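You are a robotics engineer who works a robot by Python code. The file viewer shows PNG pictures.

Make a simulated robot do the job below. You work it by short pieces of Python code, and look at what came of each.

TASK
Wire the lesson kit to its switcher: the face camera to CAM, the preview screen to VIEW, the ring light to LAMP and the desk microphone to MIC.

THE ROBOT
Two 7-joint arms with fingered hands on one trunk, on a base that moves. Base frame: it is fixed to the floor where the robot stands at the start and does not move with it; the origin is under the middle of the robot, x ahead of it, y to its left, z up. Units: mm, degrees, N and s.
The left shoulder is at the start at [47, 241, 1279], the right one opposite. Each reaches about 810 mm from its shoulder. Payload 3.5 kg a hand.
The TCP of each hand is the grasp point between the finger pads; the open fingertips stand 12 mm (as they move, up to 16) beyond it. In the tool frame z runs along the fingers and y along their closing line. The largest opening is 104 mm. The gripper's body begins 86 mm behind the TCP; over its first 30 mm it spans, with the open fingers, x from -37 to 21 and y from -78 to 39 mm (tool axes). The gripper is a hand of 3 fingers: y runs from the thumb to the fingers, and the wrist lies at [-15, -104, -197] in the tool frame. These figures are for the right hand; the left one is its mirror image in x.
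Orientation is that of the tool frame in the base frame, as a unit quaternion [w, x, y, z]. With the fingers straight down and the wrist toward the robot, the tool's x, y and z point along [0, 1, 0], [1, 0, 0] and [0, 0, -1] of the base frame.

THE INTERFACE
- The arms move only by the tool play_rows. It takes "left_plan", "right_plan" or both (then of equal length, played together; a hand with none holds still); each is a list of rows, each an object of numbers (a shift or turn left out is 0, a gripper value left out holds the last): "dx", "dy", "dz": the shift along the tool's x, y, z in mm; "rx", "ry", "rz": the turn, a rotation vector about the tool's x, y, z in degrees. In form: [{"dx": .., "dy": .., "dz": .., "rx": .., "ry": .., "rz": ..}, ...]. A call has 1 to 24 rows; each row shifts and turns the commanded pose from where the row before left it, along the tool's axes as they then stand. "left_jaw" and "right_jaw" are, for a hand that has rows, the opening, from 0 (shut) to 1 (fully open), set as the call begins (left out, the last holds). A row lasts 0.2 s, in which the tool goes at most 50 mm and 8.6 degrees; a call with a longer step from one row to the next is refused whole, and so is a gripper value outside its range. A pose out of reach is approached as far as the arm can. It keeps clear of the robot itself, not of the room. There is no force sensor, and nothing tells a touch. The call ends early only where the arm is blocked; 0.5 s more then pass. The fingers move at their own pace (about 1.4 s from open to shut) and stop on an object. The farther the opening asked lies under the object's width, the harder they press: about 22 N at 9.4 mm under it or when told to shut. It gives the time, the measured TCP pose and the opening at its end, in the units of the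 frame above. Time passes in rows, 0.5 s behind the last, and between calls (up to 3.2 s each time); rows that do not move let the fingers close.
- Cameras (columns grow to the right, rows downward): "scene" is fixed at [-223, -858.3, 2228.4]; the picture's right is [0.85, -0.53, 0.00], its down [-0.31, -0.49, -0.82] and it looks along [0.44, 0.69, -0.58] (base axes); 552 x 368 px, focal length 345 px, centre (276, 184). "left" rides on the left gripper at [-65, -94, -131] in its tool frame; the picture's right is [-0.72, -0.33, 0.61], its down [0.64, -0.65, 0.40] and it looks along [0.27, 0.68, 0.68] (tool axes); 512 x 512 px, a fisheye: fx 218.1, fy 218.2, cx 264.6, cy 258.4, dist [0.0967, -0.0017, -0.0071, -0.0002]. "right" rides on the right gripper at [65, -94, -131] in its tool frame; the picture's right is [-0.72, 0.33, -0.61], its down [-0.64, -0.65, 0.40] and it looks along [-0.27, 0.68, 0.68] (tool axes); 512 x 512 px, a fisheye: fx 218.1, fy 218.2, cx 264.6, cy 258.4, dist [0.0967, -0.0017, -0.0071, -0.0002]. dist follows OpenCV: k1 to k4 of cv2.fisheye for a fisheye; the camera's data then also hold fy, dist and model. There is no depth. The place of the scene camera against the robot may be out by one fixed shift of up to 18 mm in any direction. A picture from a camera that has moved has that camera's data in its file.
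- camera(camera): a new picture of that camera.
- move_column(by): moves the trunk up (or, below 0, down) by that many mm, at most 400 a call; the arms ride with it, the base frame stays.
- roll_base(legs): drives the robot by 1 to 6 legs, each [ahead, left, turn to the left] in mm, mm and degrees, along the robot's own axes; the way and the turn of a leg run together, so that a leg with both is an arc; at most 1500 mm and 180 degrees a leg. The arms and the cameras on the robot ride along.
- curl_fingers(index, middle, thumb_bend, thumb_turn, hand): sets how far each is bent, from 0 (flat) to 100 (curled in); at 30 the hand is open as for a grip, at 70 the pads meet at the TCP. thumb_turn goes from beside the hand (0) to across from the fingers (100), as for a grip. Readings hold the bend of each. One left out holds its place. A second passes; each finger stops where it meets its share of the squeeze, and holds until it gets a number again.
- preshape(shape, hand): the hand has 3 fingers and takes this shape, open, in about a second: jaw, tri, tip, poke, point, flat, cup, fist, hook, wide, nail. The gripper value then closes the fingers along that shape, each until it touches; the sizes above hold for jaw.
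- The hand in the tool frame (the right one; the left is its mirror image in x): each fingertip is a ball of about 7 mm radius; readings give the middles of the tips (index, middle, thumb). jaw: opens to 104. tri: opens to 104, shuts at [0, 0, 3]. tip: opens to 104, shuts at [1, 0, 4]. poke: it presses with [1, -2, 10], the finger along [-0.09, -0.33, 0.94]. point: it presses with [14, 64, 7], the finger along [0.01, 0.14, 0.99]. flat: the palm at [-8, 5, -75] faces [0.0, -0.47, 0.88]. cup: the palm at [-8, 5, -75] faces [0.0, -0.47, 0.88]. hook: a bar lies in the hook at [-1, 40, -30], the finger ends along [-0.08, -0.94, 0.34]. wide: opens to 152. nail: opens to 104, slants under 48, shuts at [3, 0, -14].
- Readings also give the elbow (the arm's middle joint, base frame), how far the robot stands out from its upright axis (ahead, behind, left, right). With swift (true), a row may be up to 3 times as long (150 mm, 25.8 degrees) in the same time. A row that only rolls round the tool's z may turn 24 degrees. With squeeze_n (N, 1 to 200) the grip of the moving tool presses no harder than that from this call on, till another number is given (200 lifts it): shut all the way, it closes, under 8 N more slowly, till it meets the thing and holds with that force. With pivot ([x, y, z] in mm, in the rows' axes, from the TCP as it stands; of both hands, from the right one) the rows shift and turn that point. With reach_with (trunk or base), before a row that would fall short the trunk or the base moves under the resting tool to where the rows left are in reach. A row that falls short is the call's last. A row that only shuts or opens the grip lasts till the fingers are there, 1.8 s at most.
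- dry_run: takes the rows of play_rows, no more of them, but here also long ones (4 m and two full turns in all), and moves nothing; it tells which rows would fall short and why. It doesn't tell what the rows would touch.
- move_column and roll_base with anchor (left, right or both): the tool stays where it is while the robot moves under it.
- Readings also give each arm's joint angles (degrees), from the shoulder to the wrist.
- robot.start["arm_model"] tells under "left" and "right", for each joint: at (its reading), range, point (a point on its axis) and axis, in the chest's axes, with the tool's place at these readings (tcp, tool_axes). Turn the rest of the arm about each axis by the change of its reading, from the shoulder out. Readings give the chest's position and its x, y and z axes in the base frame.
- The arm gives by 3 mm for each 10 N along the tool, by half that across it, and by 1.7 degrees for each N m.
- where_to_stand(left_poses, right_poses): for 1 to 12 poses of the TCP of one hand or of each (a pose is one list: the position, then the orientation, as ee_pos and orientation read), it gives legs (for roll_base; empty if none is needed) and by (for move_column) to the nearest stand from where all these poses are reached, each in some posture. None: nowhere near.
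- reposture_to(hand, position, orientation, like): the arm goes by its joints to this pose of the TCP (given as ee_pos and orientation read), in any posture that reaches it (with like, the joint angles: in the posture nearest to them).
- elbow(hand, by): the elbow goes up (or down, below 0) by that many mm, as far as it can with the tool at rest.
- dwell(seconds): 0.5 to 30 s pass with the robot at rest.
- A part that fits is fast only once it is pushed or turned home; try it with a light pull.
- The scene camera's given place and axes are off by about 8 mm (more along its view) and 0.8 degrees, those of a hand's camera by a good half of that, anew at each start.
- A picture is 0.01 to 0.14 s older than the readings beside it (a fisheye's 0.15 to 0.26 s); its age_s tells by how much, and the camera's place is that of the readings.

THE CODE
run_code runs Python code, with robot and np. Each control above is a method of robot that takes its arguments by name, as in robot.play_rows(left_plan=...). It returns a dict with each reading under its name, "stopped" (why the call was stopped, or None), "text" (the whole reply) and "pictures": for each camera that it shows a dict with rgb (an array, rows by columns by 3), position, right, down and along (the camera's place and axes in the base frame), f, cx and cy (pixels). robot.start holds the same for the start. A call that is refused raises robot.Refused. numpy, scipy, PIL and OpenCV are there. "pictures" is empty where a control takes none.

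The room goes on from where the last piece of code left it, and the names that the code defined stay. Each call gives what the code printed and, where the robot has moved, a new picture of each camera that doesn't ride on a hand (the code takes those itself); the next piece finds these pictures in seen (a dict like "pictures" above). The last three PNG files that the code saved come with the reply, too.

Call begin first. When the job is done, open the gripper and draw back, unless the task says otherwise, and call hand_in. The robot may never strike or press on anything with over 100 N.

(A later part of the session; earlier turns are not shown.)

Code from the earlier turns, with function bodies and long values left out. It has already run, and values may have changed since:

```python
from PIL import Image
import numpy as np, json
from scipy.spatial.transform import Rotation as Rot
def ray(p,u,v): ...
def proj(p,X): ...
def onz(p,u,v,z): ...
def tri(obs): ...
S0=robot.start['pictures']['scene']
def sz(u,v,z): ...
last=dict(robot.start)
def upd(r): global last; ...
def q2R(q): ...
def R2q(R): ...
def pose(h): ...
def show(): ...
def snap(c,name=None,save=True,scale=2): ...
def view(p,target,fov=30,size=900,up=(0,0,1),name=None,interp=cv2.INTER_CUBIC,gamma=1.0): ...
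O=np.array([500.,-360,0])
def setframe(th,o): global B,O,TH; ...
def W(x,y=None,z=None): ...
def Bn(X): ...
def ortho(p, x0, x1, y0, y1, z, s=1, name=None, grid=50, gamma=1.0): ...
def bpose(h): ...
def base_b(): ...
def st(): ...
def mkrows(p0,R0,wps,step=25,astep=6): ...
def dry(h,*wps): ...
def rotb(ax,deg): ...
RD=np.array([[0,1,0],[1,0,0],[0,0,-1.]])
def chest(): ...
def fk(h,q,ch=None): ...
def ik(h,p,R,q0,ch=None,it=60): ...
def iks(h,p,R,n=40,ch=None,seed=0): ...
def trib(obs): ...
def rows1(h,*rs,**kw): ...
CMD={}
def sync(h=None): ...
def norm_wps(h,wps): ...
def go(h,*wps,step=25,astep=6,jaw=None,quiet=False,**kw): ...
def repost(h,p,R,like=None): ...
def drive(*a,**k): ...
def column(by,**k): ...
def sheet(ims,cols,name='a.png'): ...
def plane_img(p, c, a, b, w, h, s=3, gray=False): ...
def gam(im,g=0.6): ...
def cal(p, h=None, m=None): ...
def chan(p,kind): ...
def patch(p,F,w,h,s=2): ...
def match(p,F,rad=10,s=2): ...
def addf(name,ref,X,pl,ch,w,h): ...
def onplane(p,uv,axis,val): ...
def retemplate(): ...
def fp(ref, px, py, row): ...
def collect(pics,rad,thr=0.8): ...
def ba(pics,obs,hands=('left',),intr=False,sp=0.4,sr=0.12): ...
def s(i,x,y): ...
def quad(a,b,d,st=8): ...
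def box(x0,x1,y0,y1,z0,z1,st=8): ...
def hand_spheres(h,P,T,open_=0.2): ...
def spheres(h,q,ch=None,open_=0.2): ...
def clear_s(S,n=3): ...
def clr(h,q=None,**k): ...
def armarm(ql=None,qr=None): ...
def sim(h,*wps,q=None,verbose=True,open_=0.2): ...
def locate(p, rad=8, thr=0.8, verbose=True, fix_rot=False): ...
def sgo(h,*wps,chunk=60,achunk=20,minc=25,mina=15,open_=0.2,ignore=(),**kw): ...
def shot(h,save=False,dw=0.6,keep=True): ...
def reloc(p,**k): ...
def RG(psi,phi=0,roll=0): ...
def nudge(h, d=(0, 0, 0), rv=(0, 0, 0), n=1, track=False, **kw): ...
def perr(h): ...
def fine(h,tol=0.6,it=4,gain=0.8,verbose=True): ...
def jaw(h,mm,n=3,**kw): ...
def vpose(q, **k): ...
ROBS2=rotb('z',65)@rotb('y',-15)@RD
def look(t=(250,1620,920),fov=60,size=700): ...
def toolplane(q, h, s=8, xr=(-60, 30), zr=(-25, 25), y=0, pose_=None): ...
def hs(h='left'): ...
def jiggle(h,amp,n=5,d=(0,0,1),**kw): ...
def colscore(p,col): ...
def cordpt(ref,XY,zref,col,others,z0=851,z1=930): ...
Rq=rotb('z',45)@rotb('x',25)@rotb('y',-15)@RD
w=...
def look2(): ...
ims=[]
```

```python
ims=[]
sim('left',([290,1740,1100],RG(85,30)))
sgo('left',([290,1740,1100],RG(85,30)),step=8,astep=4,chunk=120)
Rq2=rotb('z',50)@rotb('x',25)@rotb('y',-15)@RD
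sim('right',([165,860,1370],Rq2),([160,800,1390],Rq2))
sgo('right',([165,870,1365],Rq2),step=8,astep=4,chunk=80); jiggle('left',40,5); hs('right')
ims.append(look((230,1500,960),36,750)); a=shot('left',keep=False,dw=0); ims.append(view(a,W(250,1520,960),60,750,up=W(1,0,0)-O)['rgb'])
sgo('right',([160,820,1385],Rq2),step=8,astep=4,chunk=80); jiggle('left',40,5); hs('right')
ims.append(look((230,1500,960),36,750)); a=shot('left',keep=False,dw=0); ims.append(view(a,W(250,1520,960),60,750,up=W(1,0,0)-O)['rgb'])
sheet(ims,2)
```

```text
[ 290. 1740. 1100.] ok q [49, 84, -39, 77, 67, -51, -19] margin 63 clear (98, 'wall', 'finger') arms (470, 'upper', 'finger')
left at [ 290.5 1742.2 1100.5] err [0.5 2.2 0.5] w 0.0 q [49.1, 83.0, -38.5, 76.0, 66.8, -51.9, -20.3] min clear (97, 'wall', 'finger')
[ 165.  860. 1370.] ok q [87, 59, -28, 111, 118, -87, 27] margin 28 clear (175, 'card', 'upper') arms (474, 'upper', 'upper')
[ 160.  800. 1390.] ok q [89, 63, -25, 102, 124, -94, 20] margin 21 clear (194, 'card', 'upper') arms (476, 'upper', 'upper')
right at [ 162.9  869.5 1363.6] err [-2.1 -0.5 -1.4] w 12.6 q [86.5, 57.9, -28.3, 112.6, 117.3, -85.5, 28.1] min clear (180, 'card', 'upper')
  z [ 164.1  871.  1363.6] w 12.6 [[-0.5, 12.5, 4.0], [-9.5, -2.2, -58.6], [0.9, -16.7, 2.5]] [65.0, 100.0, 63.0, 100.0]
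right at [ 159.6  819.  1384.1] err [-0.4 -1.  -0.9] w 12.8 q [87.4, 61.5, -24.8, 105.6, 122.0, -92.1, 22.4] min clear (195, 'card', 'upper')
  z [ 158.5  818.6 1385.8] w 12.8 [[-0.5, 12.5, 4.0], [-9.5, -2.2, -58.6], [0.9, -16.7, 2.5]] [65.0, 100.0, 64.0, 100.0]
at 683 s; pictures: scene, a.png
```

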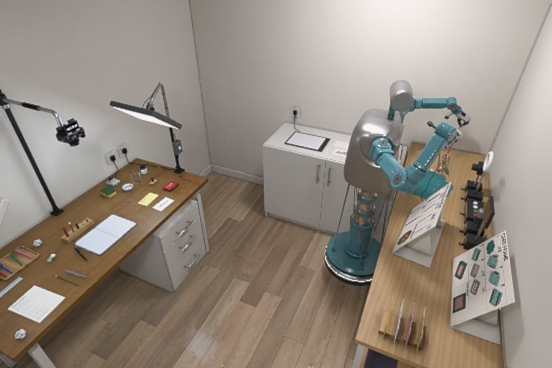

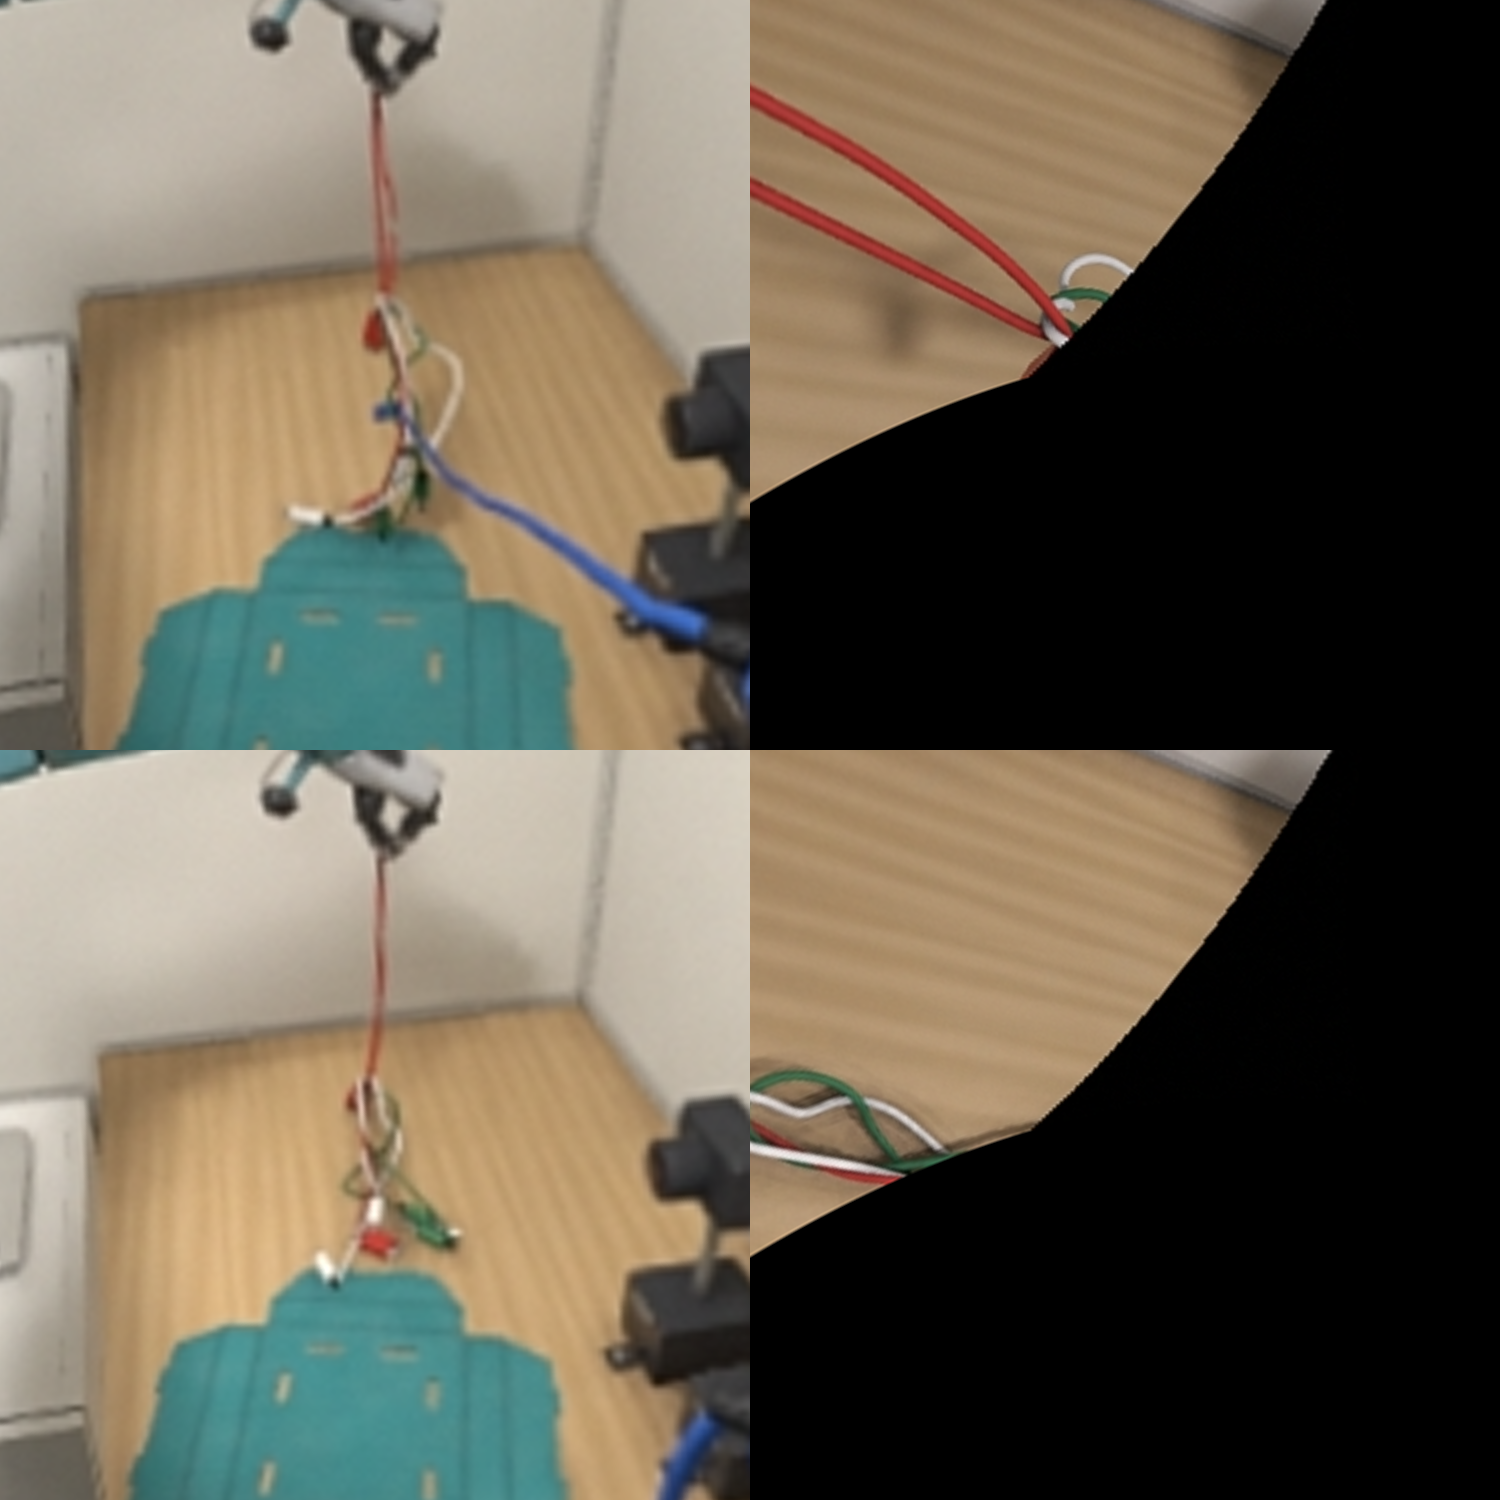

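```python
r=shot('right',keep=False,save=True)
S=snap('scene',save=False)
a=Image.fromarray(S['rgb']).crop((350,100,520,300)).resize((850,1000),Image.BICUBIC); b=Image.fromarray(S0['rgb']).crop((350,100,520,300)).resize((850,1000),Image.BICUBIC)
sheet([a,b],2)
```

```text
at 684 s; pictures: scene, right.png, a.png
```

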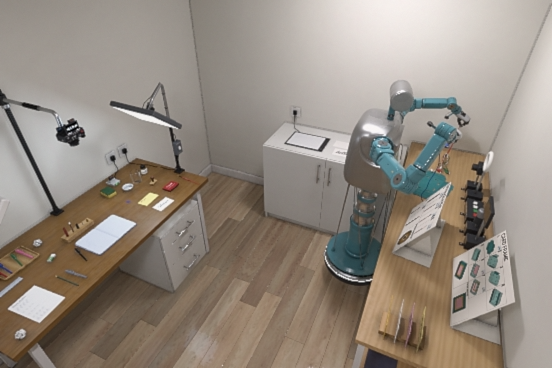

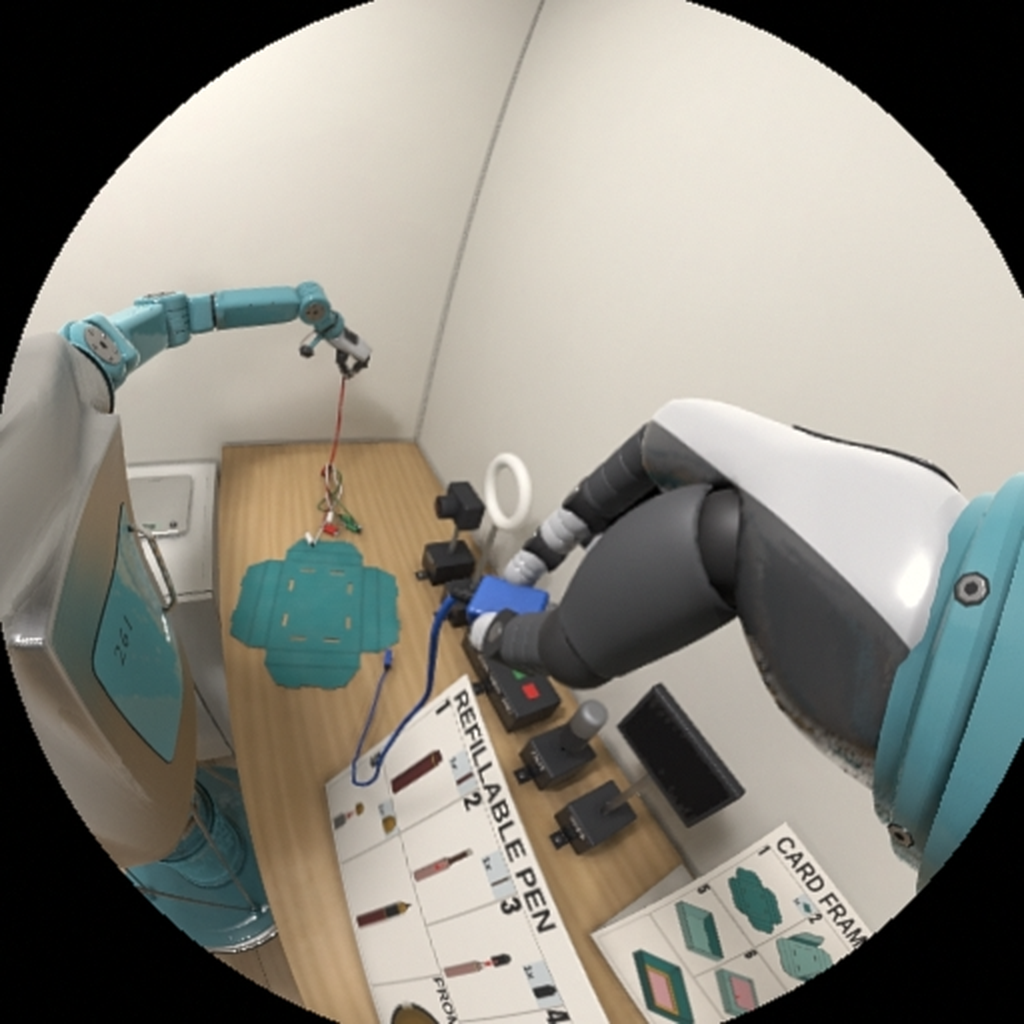

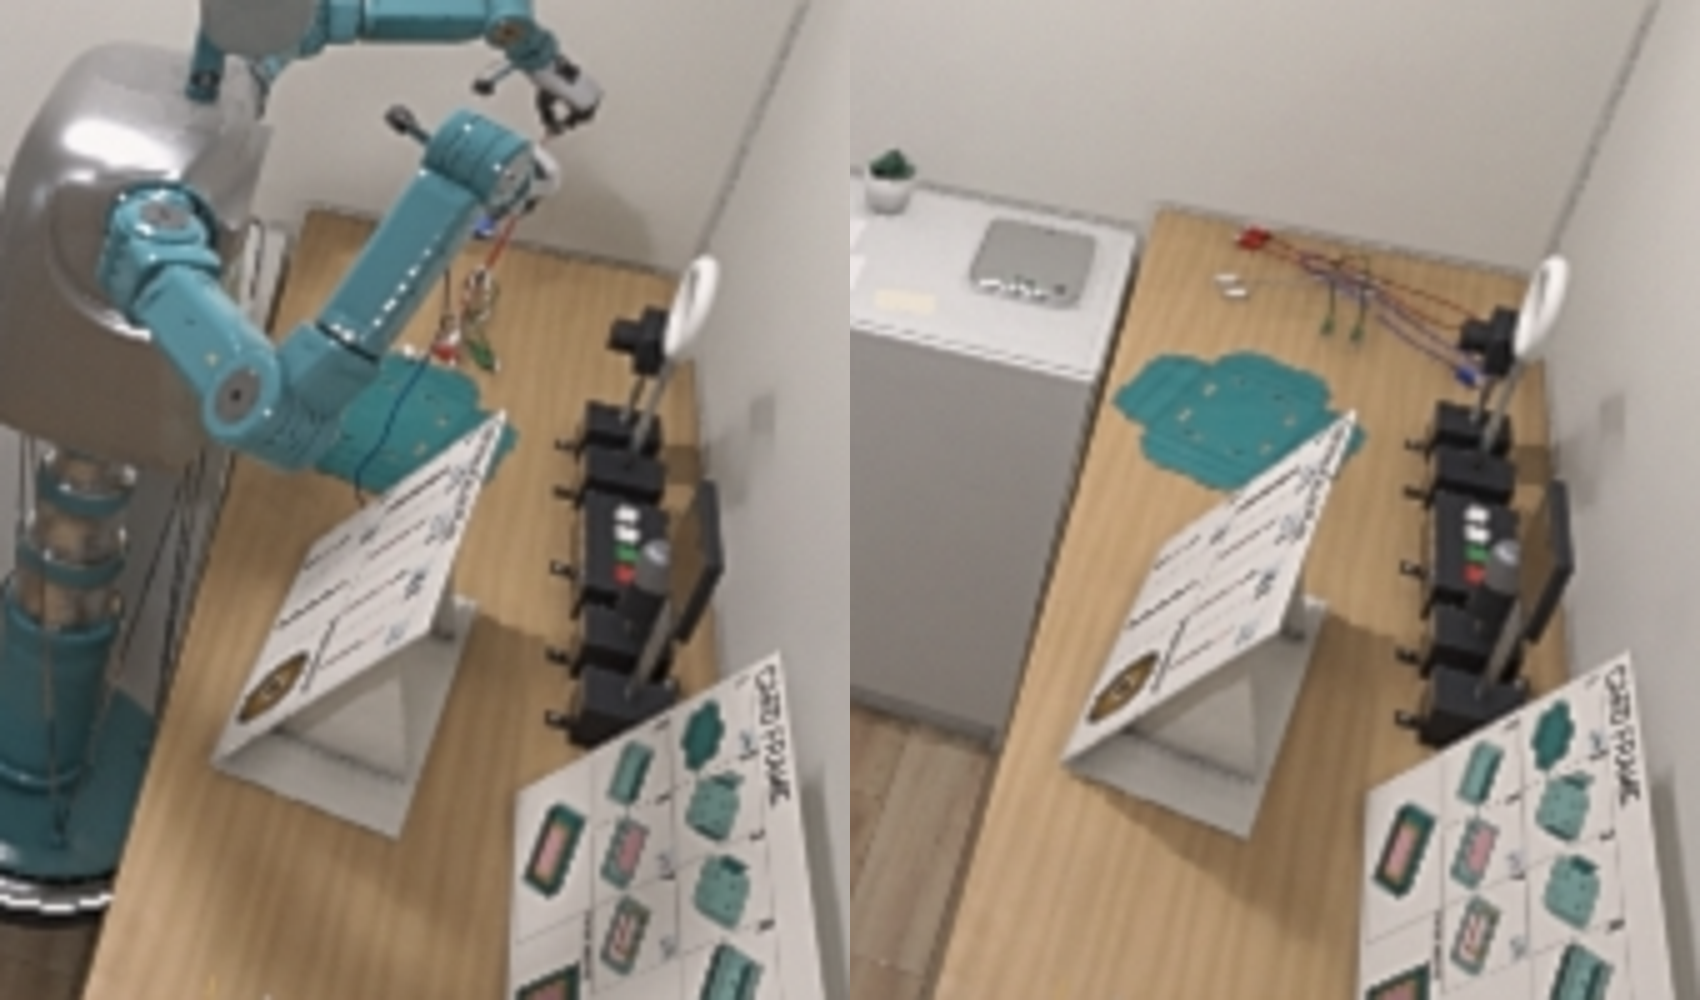

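```python
w=[([350,1740,1000],RG(80,25)),([390,1740,900],RG(75,25)),([390,1740,875],RG(75,25))]
sim('left',*w)
sgo('left',*w,step=12,astep=4,chunk=100,ignore=('table',))
jaw('left',25,n=4); sgo('left',([370,1720,960],RG(75,25)),([280,1600,1050],RG(80,10)),ignore=('table',),chunk=120)
Rp=rotb('z',60)@rotb('x',30)@RD
w=[([150,1000,1400],Rq),([110,1200,1330],Rq),([110,1330,1200],rotb('z',55)@rotb('x',28)@RD),([200,1330,1020],Rp),([230,1260,920],Rp),([230,1240,864],Rp)]
sim('right',*w)
```

```text
[ 350. 1740. 1000.] ok q [54, 62, -35, 46, 70, -47, -45] margin 44 clear (96, 'wall', 'palm') arms (469, 'upper', 'upper')
[ 390. 1740.  900.] FAIL q [55, 49, -47, 27, 91, -35, -68] margin 25 clear (44, 'table', 'finger') arms (460, 'upper', 'upper')
[ 390. 1740.  875.] FAIL q [52, 48, -46, 27, 94, -33, -71] margin 25 clear (16, 'table', 'finger') arms (459, 'upper', 'upper')
: [[0.5398, -0.8384, -0.0759], [0.8408, 0.5413, 0.0], [0.0411, -0.0638, 0.9971]]
left at [ 369.3 1737.9  944.3] err [-20.7  -2.1  44.3] [-0.  -0.   2.2] w 0.0 q [65.2, 48.5, -37.1, 16.2, 79.5, -40.6, -72.0]
Traceback (most recent call last):
  File "code74", line 4, in <module>
    sgo('left',*w,step=12,astep=4,chunk=100,ignore=('table',))
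    ~~~^^^^^^^^^^^^^^^^^^^^^^^^^^^^^^^^^^^^^^^^^^^^^^^^^^^^^^^
  File "code29", line 12, in sgo
    go(h,(p,R),quiet=True,**kw)
    ~~^^^^^^^^^^^^^^^^^^^^^^^^^
  File "code17", line 25, in go
    if not ok and not kw.get('_soft'): raise RuntimeError('move fell short')
                                       ^^^^^^^^^^^^^^^^^^^^^^^^^^^^^^^^^^^^^
RuntimeError: move fell short
at 689 s; pictures: scene
```

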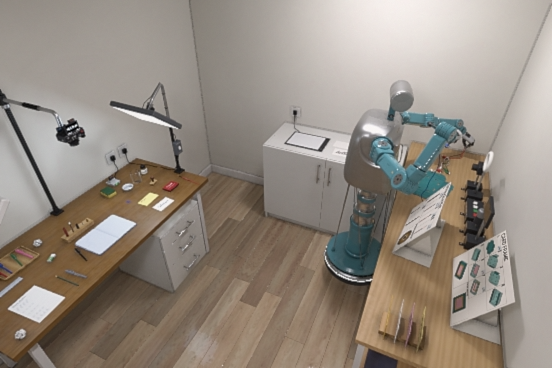

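```python
def sgo(h,*wps,chunk=80,achunk=20,minc=25,mina=15,open_=0.2,ignore=(),**kw):
    _,_,w=norm_wps(h,wps); worst=(999,)
    for p1,R1 in w:
        p0,R0=CMD[h]; rv=Rot.from_matrix(R0.T@R1).as_rotvec()
        n=max(1,int(np.ceil(max(np.linalg.norm(p1-p0)/chunk,np.degrees(np.linalg.norm(rv))/achunk))))
        for t in np.linspace(0,1,n+1)[1:]:
            p=p0+(p1-p0)*t;R=R0@Rot.from_rotvec(rv*t).as_matrix()
            q,ok=ik(h,p,R,last[h+'_joint angles'],it=150)
            if not ok: raise RuntimeError('no IK at %s q %s'%(p,q))
            c=[x for x in clear_s(spheres(h,q,open_=open_),12) if x[1] not in ignore][0]; a=armarm(**{'q'+h[0]:q})
            if c[0]<minc or a[0]<mina: raise RuntimeError('too close %s %s at %s q %s'%(c,a,p,q))
            go(h,(p,R),quiet=2,**kw)
            worst=min(worst,[x for x in clear_s(spheres(h,last[h+'_joint angles'],open_=open_),12) if x[1] not in ignore][0])
    pp,RR_=bpose(h); print(h,'at',pp,'err',pp-p1,'w',last[h+'_width'],'q',np.round(last[h+'_joint angles']).astype(int).tolist(),'min clear',worst)
def go(h,*wps,step=25,astep=6,jaw=None,quiet=False,**kw):
    p0,R0,w=norm_wps(h,wps); rows=mkrows(p0,R0,w,step,astep); ok=True
    for i in range(0,len(rows),24):
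        a={h+'_plan':rows[i:i+24],**kw}
        if jaw is not None and i==0: a[h+'_jaw']=jaw
        r=upd(robot.play_rows(**a))
        if r.get('stopped') or 'short' in r['text']:
            ok=False; print(r['text'][-300:]); break
    p,R=bpose(h); e=p-w[-1][0]; ea=np.degrees(Rot.from_matrix(R@w[-1][1].T).as_rotvec())
    if ok: CMD[h]=w[-1]
    else: sync(h)
    if not quiet or not ok or np.linalg.norm(e)>6: print(h,'at',p,'err',e,ea,'w',last[h+'_width'])
    if not ok: raise RuntimeError('move fell short')
    return r
go('left',([340,1715,940],RG(80,25)),step=10)
sgo('left',([345,1705,875],RG(80,25)),step=10,ignore=('table',))
jaw('left',25,n=4); sgo('left',([330,1690,960],RG(80,25)),([280,1650,1050],RG(80,10)),ignore=('table',),chunk=120)
Rp=rotb('z',60)@rotb('x',30)@RD
w=[([150,1000,1400],Rq),([110,1200,1330],Rq),([110,1330,1200],rotb('z',55)@rotb('x',28)@RD),([200,1330,1020],Rp),([230,1260,920],Rp),([230,1240,864],Rp)]
sim('right',*w)
```

```text
left at [ 340.3 1716.3  940.5] err [0.3 1.3 0.5] [0.5 0.4 0.3] w 0.0
left at [ 346.9 1706.8  876.5] err [1.9 1.8 1.5] w 0.0 q [45, 54, -40, 40, 73, -31, -45] min clear (128, 'wall', 'palm')
left at [ 283.4 1650.9 1050.1] err [3.4 0.9 0.1] w 25.7 q [38, 84, -34, 81, 87, -52, -20] min clear (143, 'wall', 'palm')
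[ 150. 1000. 1400.] ok q [104, 39, -41, 116, 102, -82, 55] margin 28 clear (185, 'card', 'upper') arms (416, 'upper', 'finger')
[ 110. 1200. 1330.] ok q [108, 9, -62, 116, 74, -73, 82] margin 28 clear (196, 'card', 'upper') arms (229, 'upper', 'thumb2')
[ 110. 1330. 1200.] ok q [96, -14, -74, 83, 81, -61, 54] margin 9 clear (151, 'card', 'upper') arms (152, 'upper', 'cam')
[ 200. 1330. 1020.] ok q [75, -18, -80, 54, 88, -50, 12] margin 5 clear (87, 'card', 'fore') arms (157, 'upper', 'cam')
[ 230. 1260.  920.] ok q [64, -9, -80, 51, 91, -46, -5] margin 14 clear (31, 'card', 'fore') arms (250, 'cam', 'knuckle')
[ 230. 1240.  864.] ok q [59, -10, -79, 44, 94, -45, -17] margin 13 clear (16, 'card', 'fore') arms (358, 'upper', 'cam')
at 696 s; pictures: scene
```

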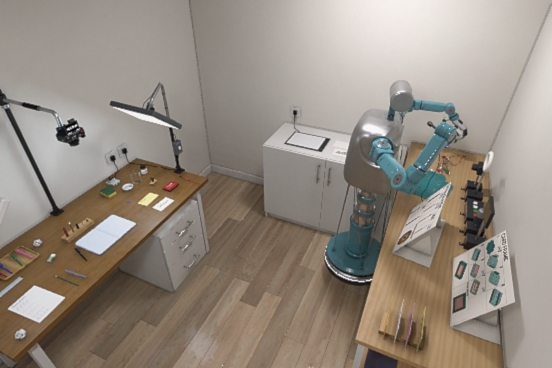

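```python
Image.fromarray(toolplane(shot('right',keep=False),'right',xr=(-45,45),zr=(-30,35))).save('a.png')
Rp=rotb('z',45)@rotb('x',25)@RD
w=[([150,1000,1400],Rq),([110,1200,1330],Rq),([110,1320,1180],Rp),([190,1320,1020],Rp),([160,1260,920],Rp),([150,1240,864],Rp)]
sim('right',*w)
```

```text
[ 150. 1000. 1400.] ok q [104, 39, -41, 116, 102, -82, 55] margin 28 clear (185, 'card', 'upper') arms (416, 'upper', 'finger')
[ 110. 1200. 1330.] ok q [108, 9, -62, 116, 74, -73, 82] margin 28 clear (196, 'card', 'upper') arms (229, 'upper', 'thumb2')
[ 110. 1320. 1180.] ok q [97, -13, -78, 92, 70, -63, 72] margin 10 clear (154, 'card', 'upper') arms (127, 'upper', 'cam')
[ 190. 1320. 1020.] ok q [81, -12, -91, 75, 65, -46, 56] margin 11 clear (86, 'card', 'upper') arms (132, 'upper', 'cam')
[ 160. 1260.  920.] ok q [70, -1, -99, 86, 48, -39, 64] margin 22 clear (55, 'card', 'upper') arms (216, 'upper', 'cam')
[ 150. 1240.  864.] ok q [64, 2, -102, 84, 41, -34, 65] margin 25 clear (19, 'table', 'finger') arms (275, 'upper', 'cam')
at 696 s; pictures: scene, a.png
```

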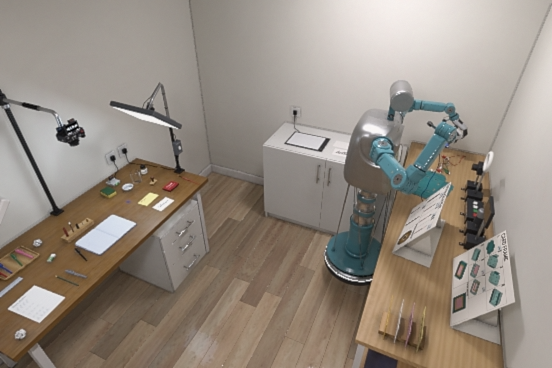

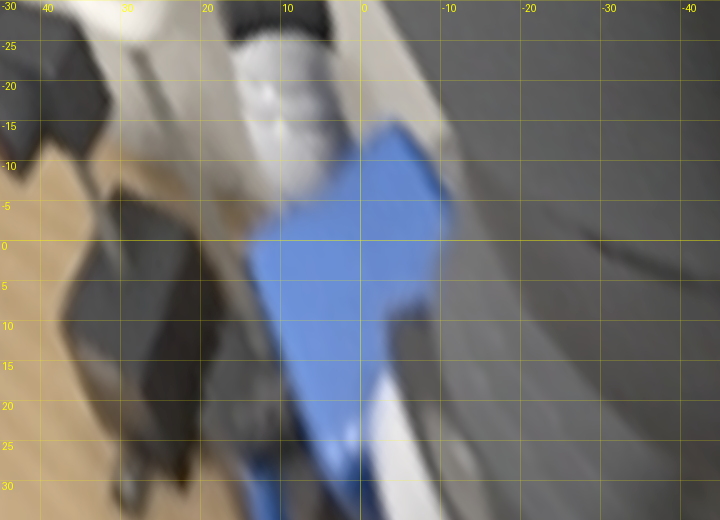

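```python
Rp=rotb('z',45)@rotb('x',35)@RD
w=[([150,1000,1400],Rq),([110,1200,1330],Rq),([100,1320,1180],Rp),([100,1340,1020],Rp),([140,1290,920],Rp),([160,1250,885],Rp)]
sgo('right',*w,step=15,astep=4,ignore=('table',))
go('right',([160,1250,864.5],Rp),step=4); hs('right')
jaw('right',34,n=4)
sgo('right',([160,1240,940],Rp),([230,1130,1100],rotb('z',45)@rotb('x',10)@RD),ignore=('table',))
r=shot('right',keep=False)
ortho(r,0,420,920,1800,857,1.7,'a.png',50)
sgo('left',([300,1700,990],RG(90)))
a=shot('left',keep=False)
ortho(a,60,420,1400,1760,860,3.6,'b.png',50)
```

```text
right at [ 159.2 1250.2  883.9] err [-0.8  0.2 -1.1] w 12.8 q [61, 3, -95, 80, 58, -29, 49] min clear (31, 'card', 'fore')
right at [ 158.7 1251.8  865.9] err [-1.3  1.8  1.4] [ 0.  -0.2 -0.3] w 12.8
  z [ 158.7 1251.8  865.9] w 12.8 [[-0.3, 12.3, 4.2], [-9.5, -2.2, -58.6], [0.9, -16.7, 2.5]] [65.0, 100.0, 64.0, 100.0]
right at [ 230.6 1129.5 1100.7] err [ 0.6 -0.5  0.7] w 34.2 q [92, 18, -85, 107, 68, -62, 52] min clear (40, 'card', 'fore')
left at [ 302.4 1701.8  987.3] err [ 2.4  1.8 -2.7] w 25.7 q [48, 68, -34, 49, 90, -56, -34] min clear (80, 'wall', 'wrist')
at 728 s; pictures: scene, a.png, b.png
```

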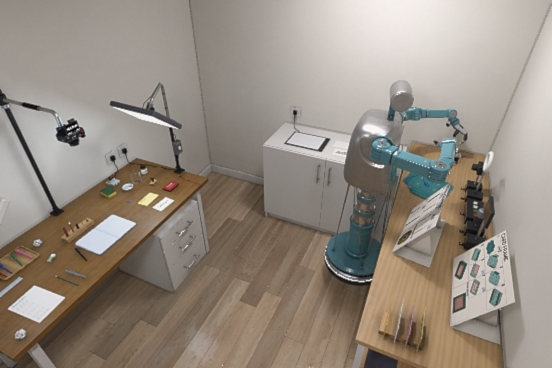

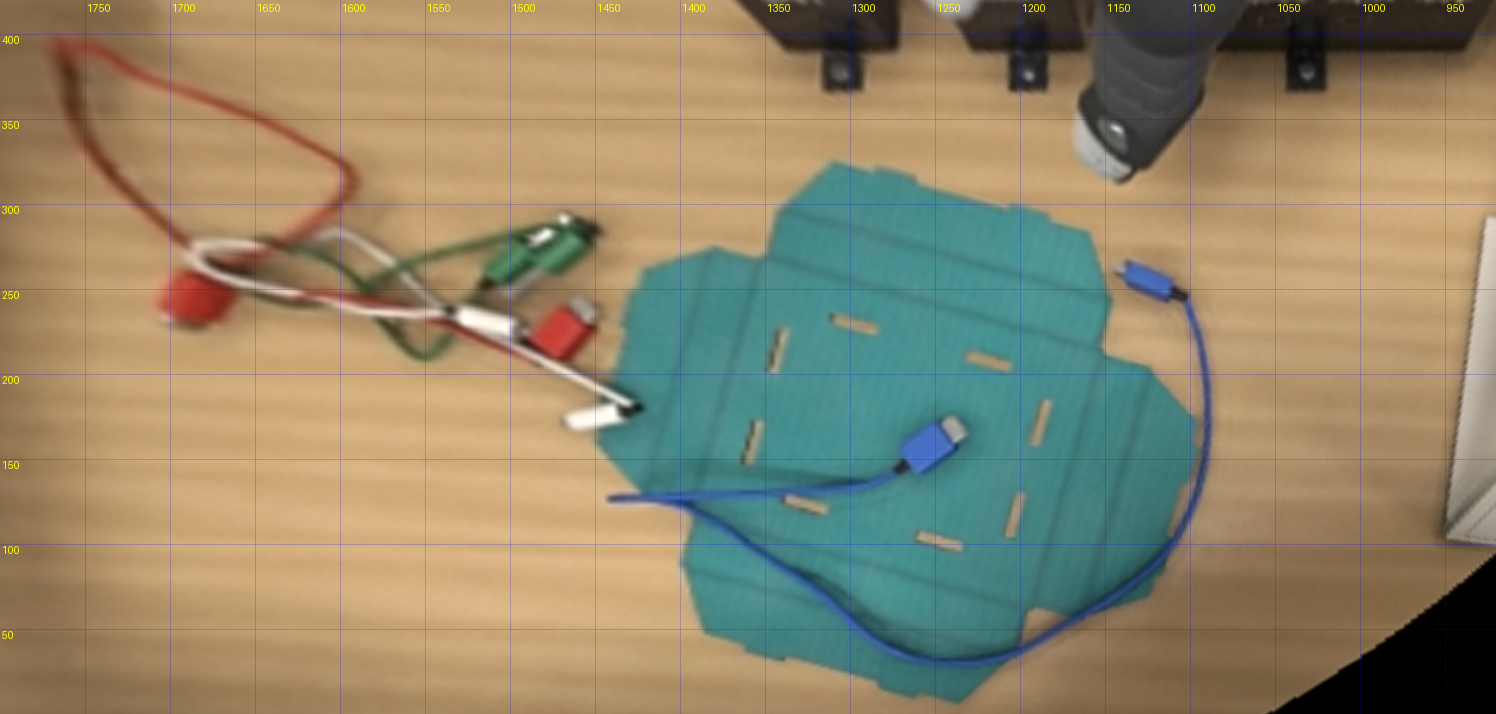

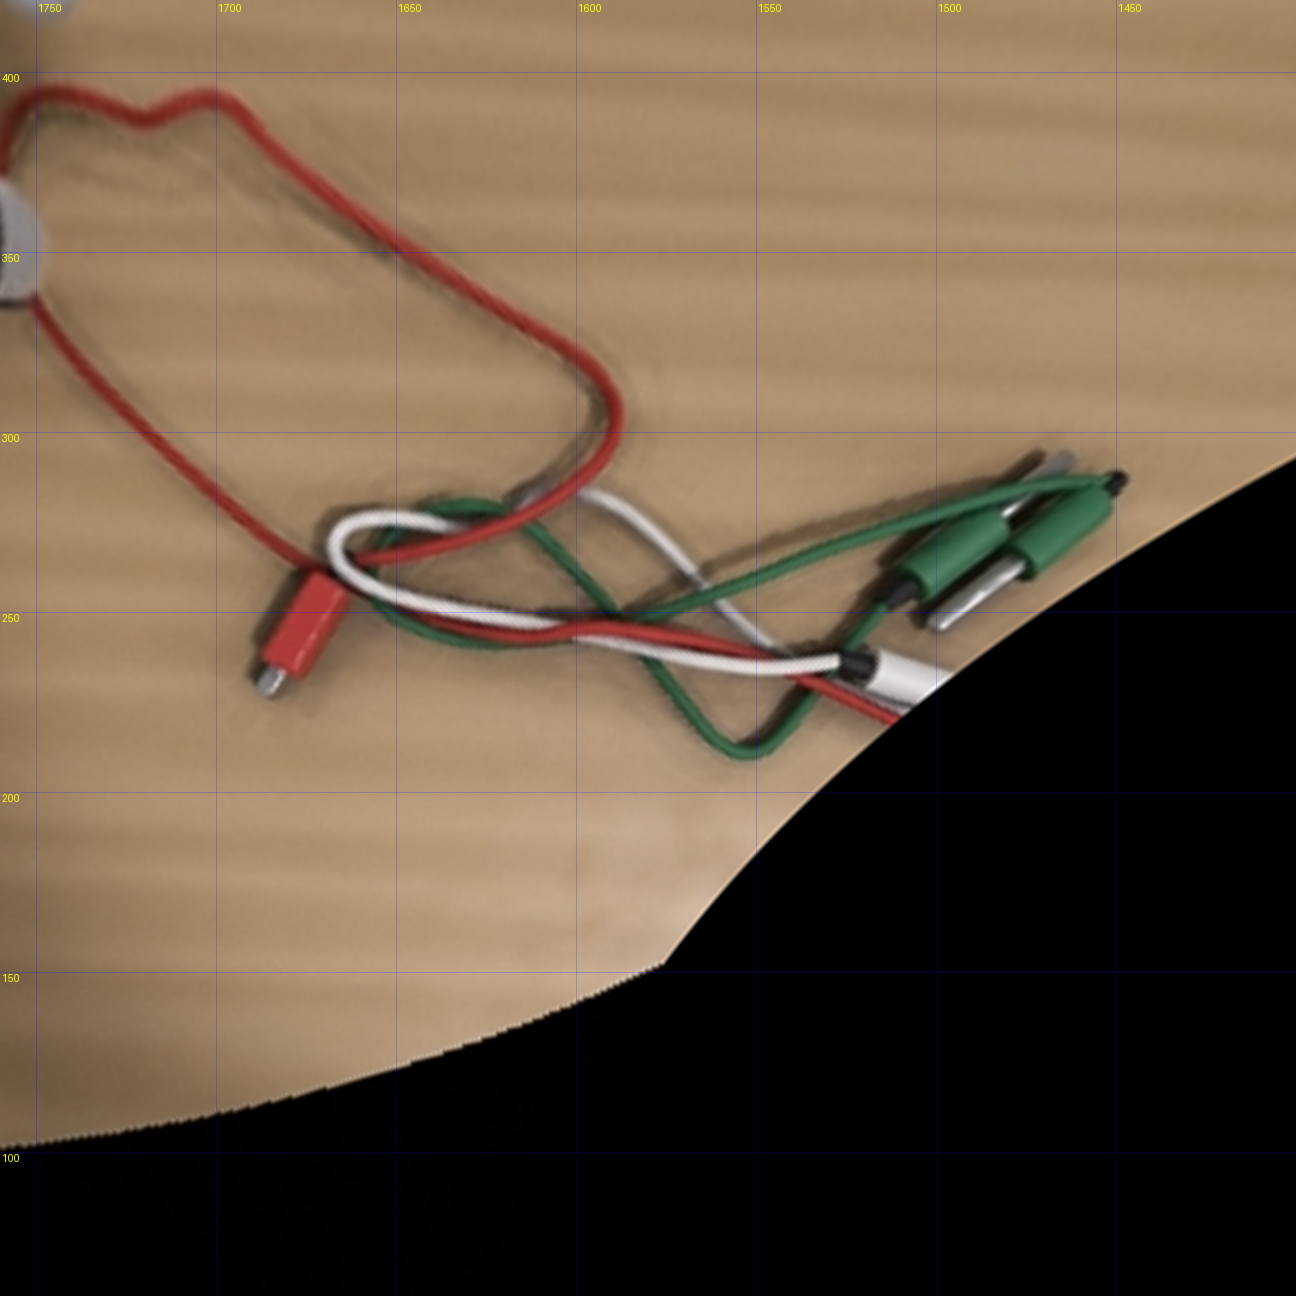

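```python
sgo('left',([290,1590,960],RG(90)),chunk=120); K1=shot('left',keep=False)
sgo('left',([280,1600,950],rotb('y',-25)@RD),chunk=120); K2=shot('left',keep=False)
K3=shot('right',keep=False,dw=0)
ortho(K1,150,320,1410,1640,865,6,'a.png',20)
v=view(K2,W(240,1530,865),55,1100,name='b.png')
```

```text
left at [ 291.2 1590.5  956.8] err [ 1.2  0.5 -3.2] w 25.7 q [32, 78, -38, 84, 79, -42, 2] min clear (117, 'table', 'finger')
left at [ 282.  1602.2  950. ] err [2.  2.2 0. ] w 25.7 q [-22, 81, -2, 90, 66, 0, 15] min clear (103, 'table', 'thumb2')
at 733 s; pictures: scene, a.png, b.png
```

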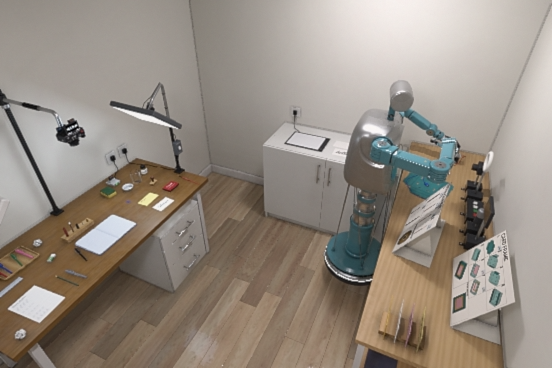

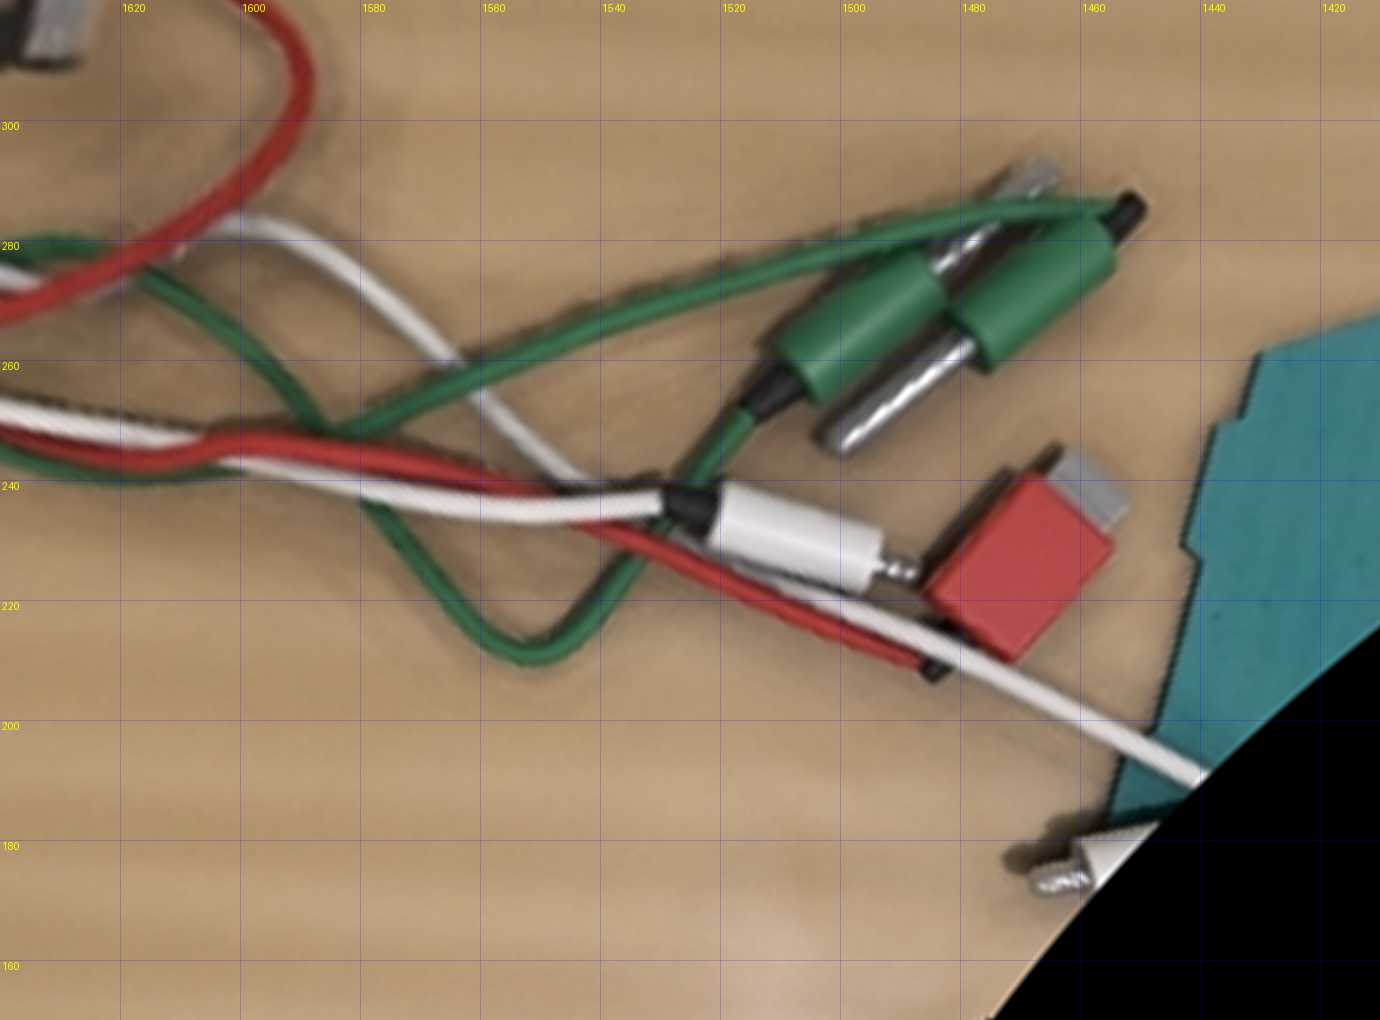

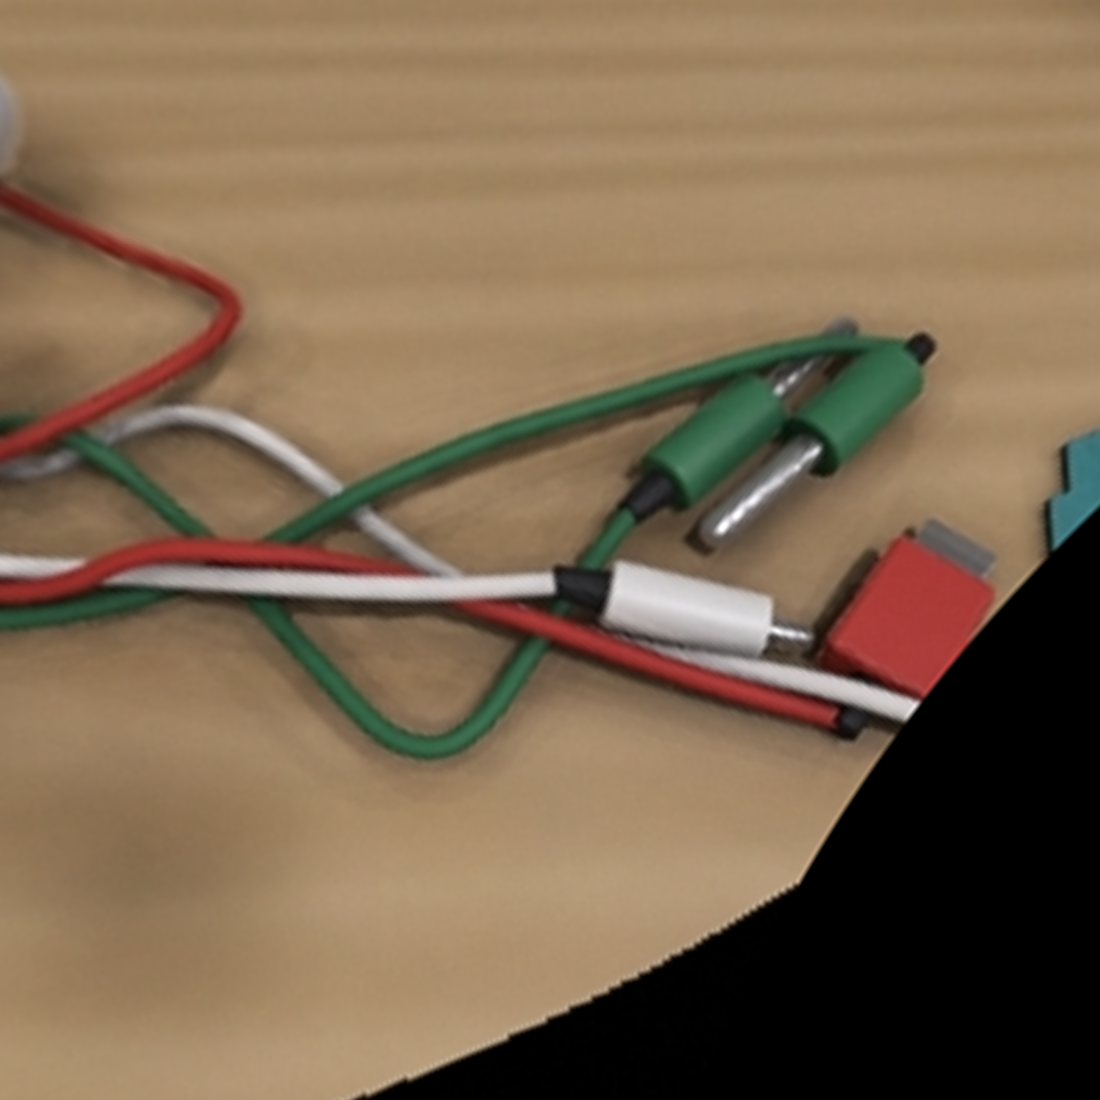

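```python
def ob(p,X,Y,z): 
    u=proj(p,W(X,Y,z)); return (p,u[0],u[1])
for n,a,b in [('relief end',(236,1530),(558,583)),('rear',(234.5,1520.5),(610,594)),('front',(226.5,1494.5),(768,624)),('tip',(224.7,1487),(815,636))]:
    print(n,trib([ob(K1,*a,865),(v,*b)]))
```

```text
relief end (array([ 236.7, 1529.5,  859.3]), [0.6, 0.6])
rear (array([ 235.8, 1519.8,  855.1]), [0.4, 0.4])
front (array([ 227.5, 1492.5,  854.8]), [0.5, 0.5])
tip (array([ 225.8, 1483.9,  851.8]), [0.7, 0.7])
at 733 s; pictures: none, as the robot has not moved
```

```python
for xy in [(263,1545),(269,1527),(274,1510)]: print(cordpt(K1,xy,865,'green',[K2,K3]))
c,_=cordpt(K1,(268,1530),865,'green',[K2,K3])
R=RG(107); P=np.r_[c[:2],0]-np.r_[R[:2,0]*2.5,0]
sgo('right',([250,1130,1130],ROBS2))
jaw('left',14)
sgo('left',(P+[0,0,930],R),(P+[0,0,885],R),ignore=('table',)); fine('left',tol=1.2,it=2)
go('left',(P+[0,0,861],R),step=5)
a=shot('left',keep=False)
jaw('left',0,n=6,squeeze_n=12); hs()
go('left',(P+[5,5,900],R),step=8); hs()
b=shot('left',keep=False)
sheet([view(q,q['tcp'],60,700)['rgb'] for q in (a,b)],2)
```

```text
(array([ 262.9, 1545. ,  865.5]), 0.58)
(array([ 269.3, 1527. ,  864. ]), 0.47)
(array([ 275.2, 1509.7,  861.5]), 0.53)
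right at [ 249.3 1130.4 1131. ] err [-0.7  0.4  1. ] w 34.2 q [91, 24, -83, 110, 67, -48, 28] min clear (111, 'card', 'upper')
left at [ 271.7 1529.2  883.3] err [ 2.9  1.5 -1.7] w 15.2 q [6, 57, -10, 97, 36, -56, 34] min clear (164, 'cab', 'fore')
fine left [ 268.4 1526.7  885.4] res [-0.3 -0.9  0.4] [-0.2  0.3  0.1] its 1
left at [ 269.8 1527.4  862.2] err [ 1.1 -0.2  1.2] [-0.2  0.1  0.1] w 15.2
  z [ 269.6 1527.3  862.2] w 0.0 [[-5.7, 1.7, 3.8], [9.9, -1.9, 2.8], [0.8, -7.0, 3.5]] [70.0, 72.0, 70.0, 100.0]
left at [ 271.9 1531.8  902.1] err [-1.8 -0.8  2.1] [-0.2  0.1  0.1] w 0.0
  z [ 271.9 1531.8  902.1] w 0.0 [[-5.7, 1.7, 3.8], [11.1, -2.3, 2.8], [0.8, -7.0, 3.5]] [70.0, 72.0, 70.0, 100.0]
at 746 s; pictures: scene, a.png
```

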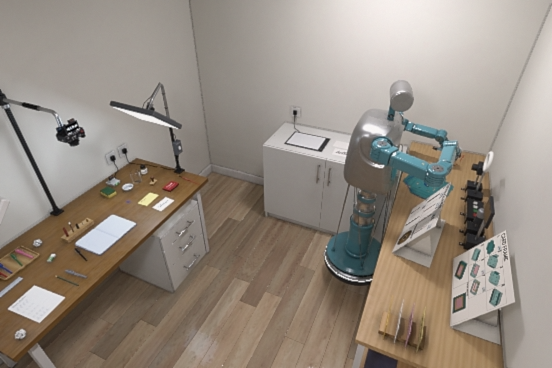

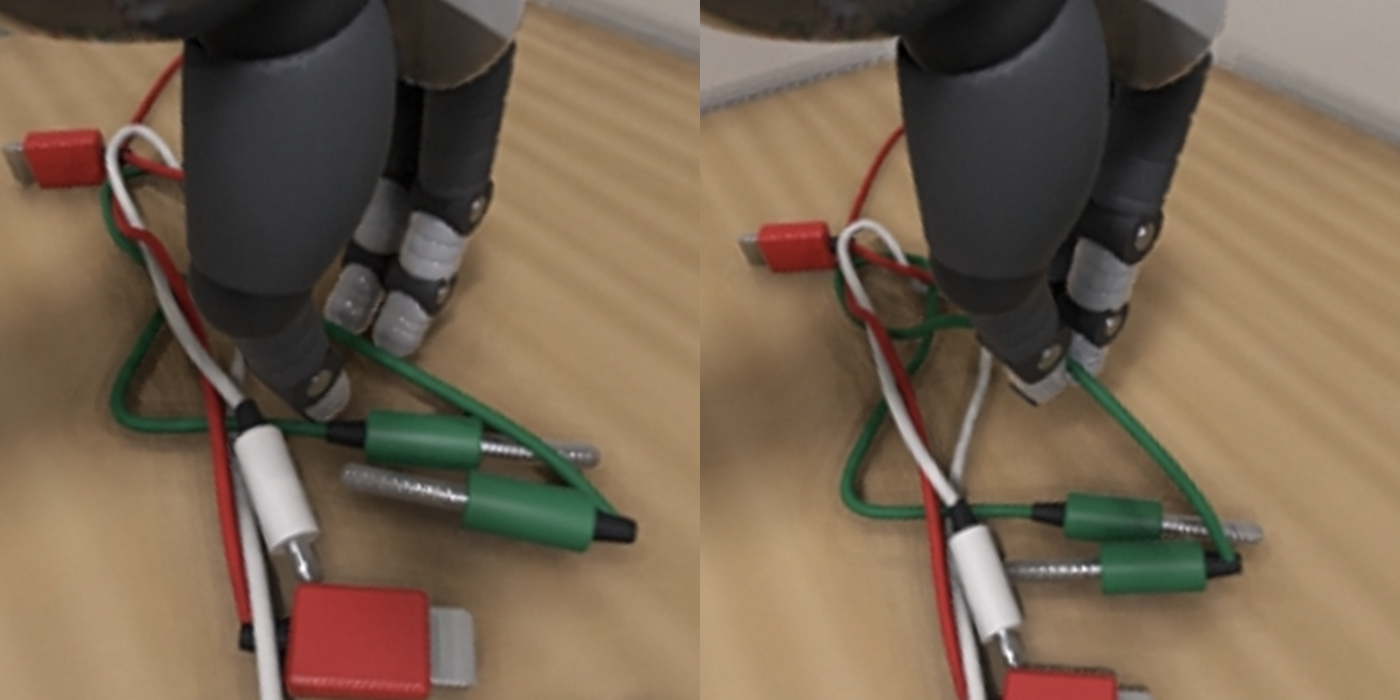

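```python
ims=[]
Rg=RG(100,-10)
for p in [[330,1570,1000],[340,1590,1070],[340,1600,1130],[340,1600,1180]]:
    sgo('left',(p,Rg),step=10,astep=4,chunk=150)
    if p[2]>1000: jiggle('left',60,6,swift=True)
    ims.append(look((280,1600,990),45,700))
sheet(ims,2)
```

```text
left at [ 329.9 1571.6 1000.9] err [-0.1  1.6  0.9] w 0.0 q [28, 61, -9, 80, 66, -63, 8] min clear (157, 'table', 'finger')
left at [ 339.6 1589.9 1070.6] err [-0.4 -0.1  0.6] w 0.0 q [42, 62, -11, 75, 67, -73, 5] min clear (161, 'wall', 'knuckle')
left at [ 339.4 1602.  1130.2] err [-0.6  2.   0.2] w 0.0 q [53, 63, -14, 72, 67, -81, 3] min clear (162, 'wall', 'knuckle')
left at [ 337.9 1599.9 1180.6] err [-2.1 -0.1  0.6] w 0.0 q [63, 61, -15, 70, 64, -89, 3] min clear (164, 'wall', 'knuckle')
at 766 s; pictures: scene, a.png
```

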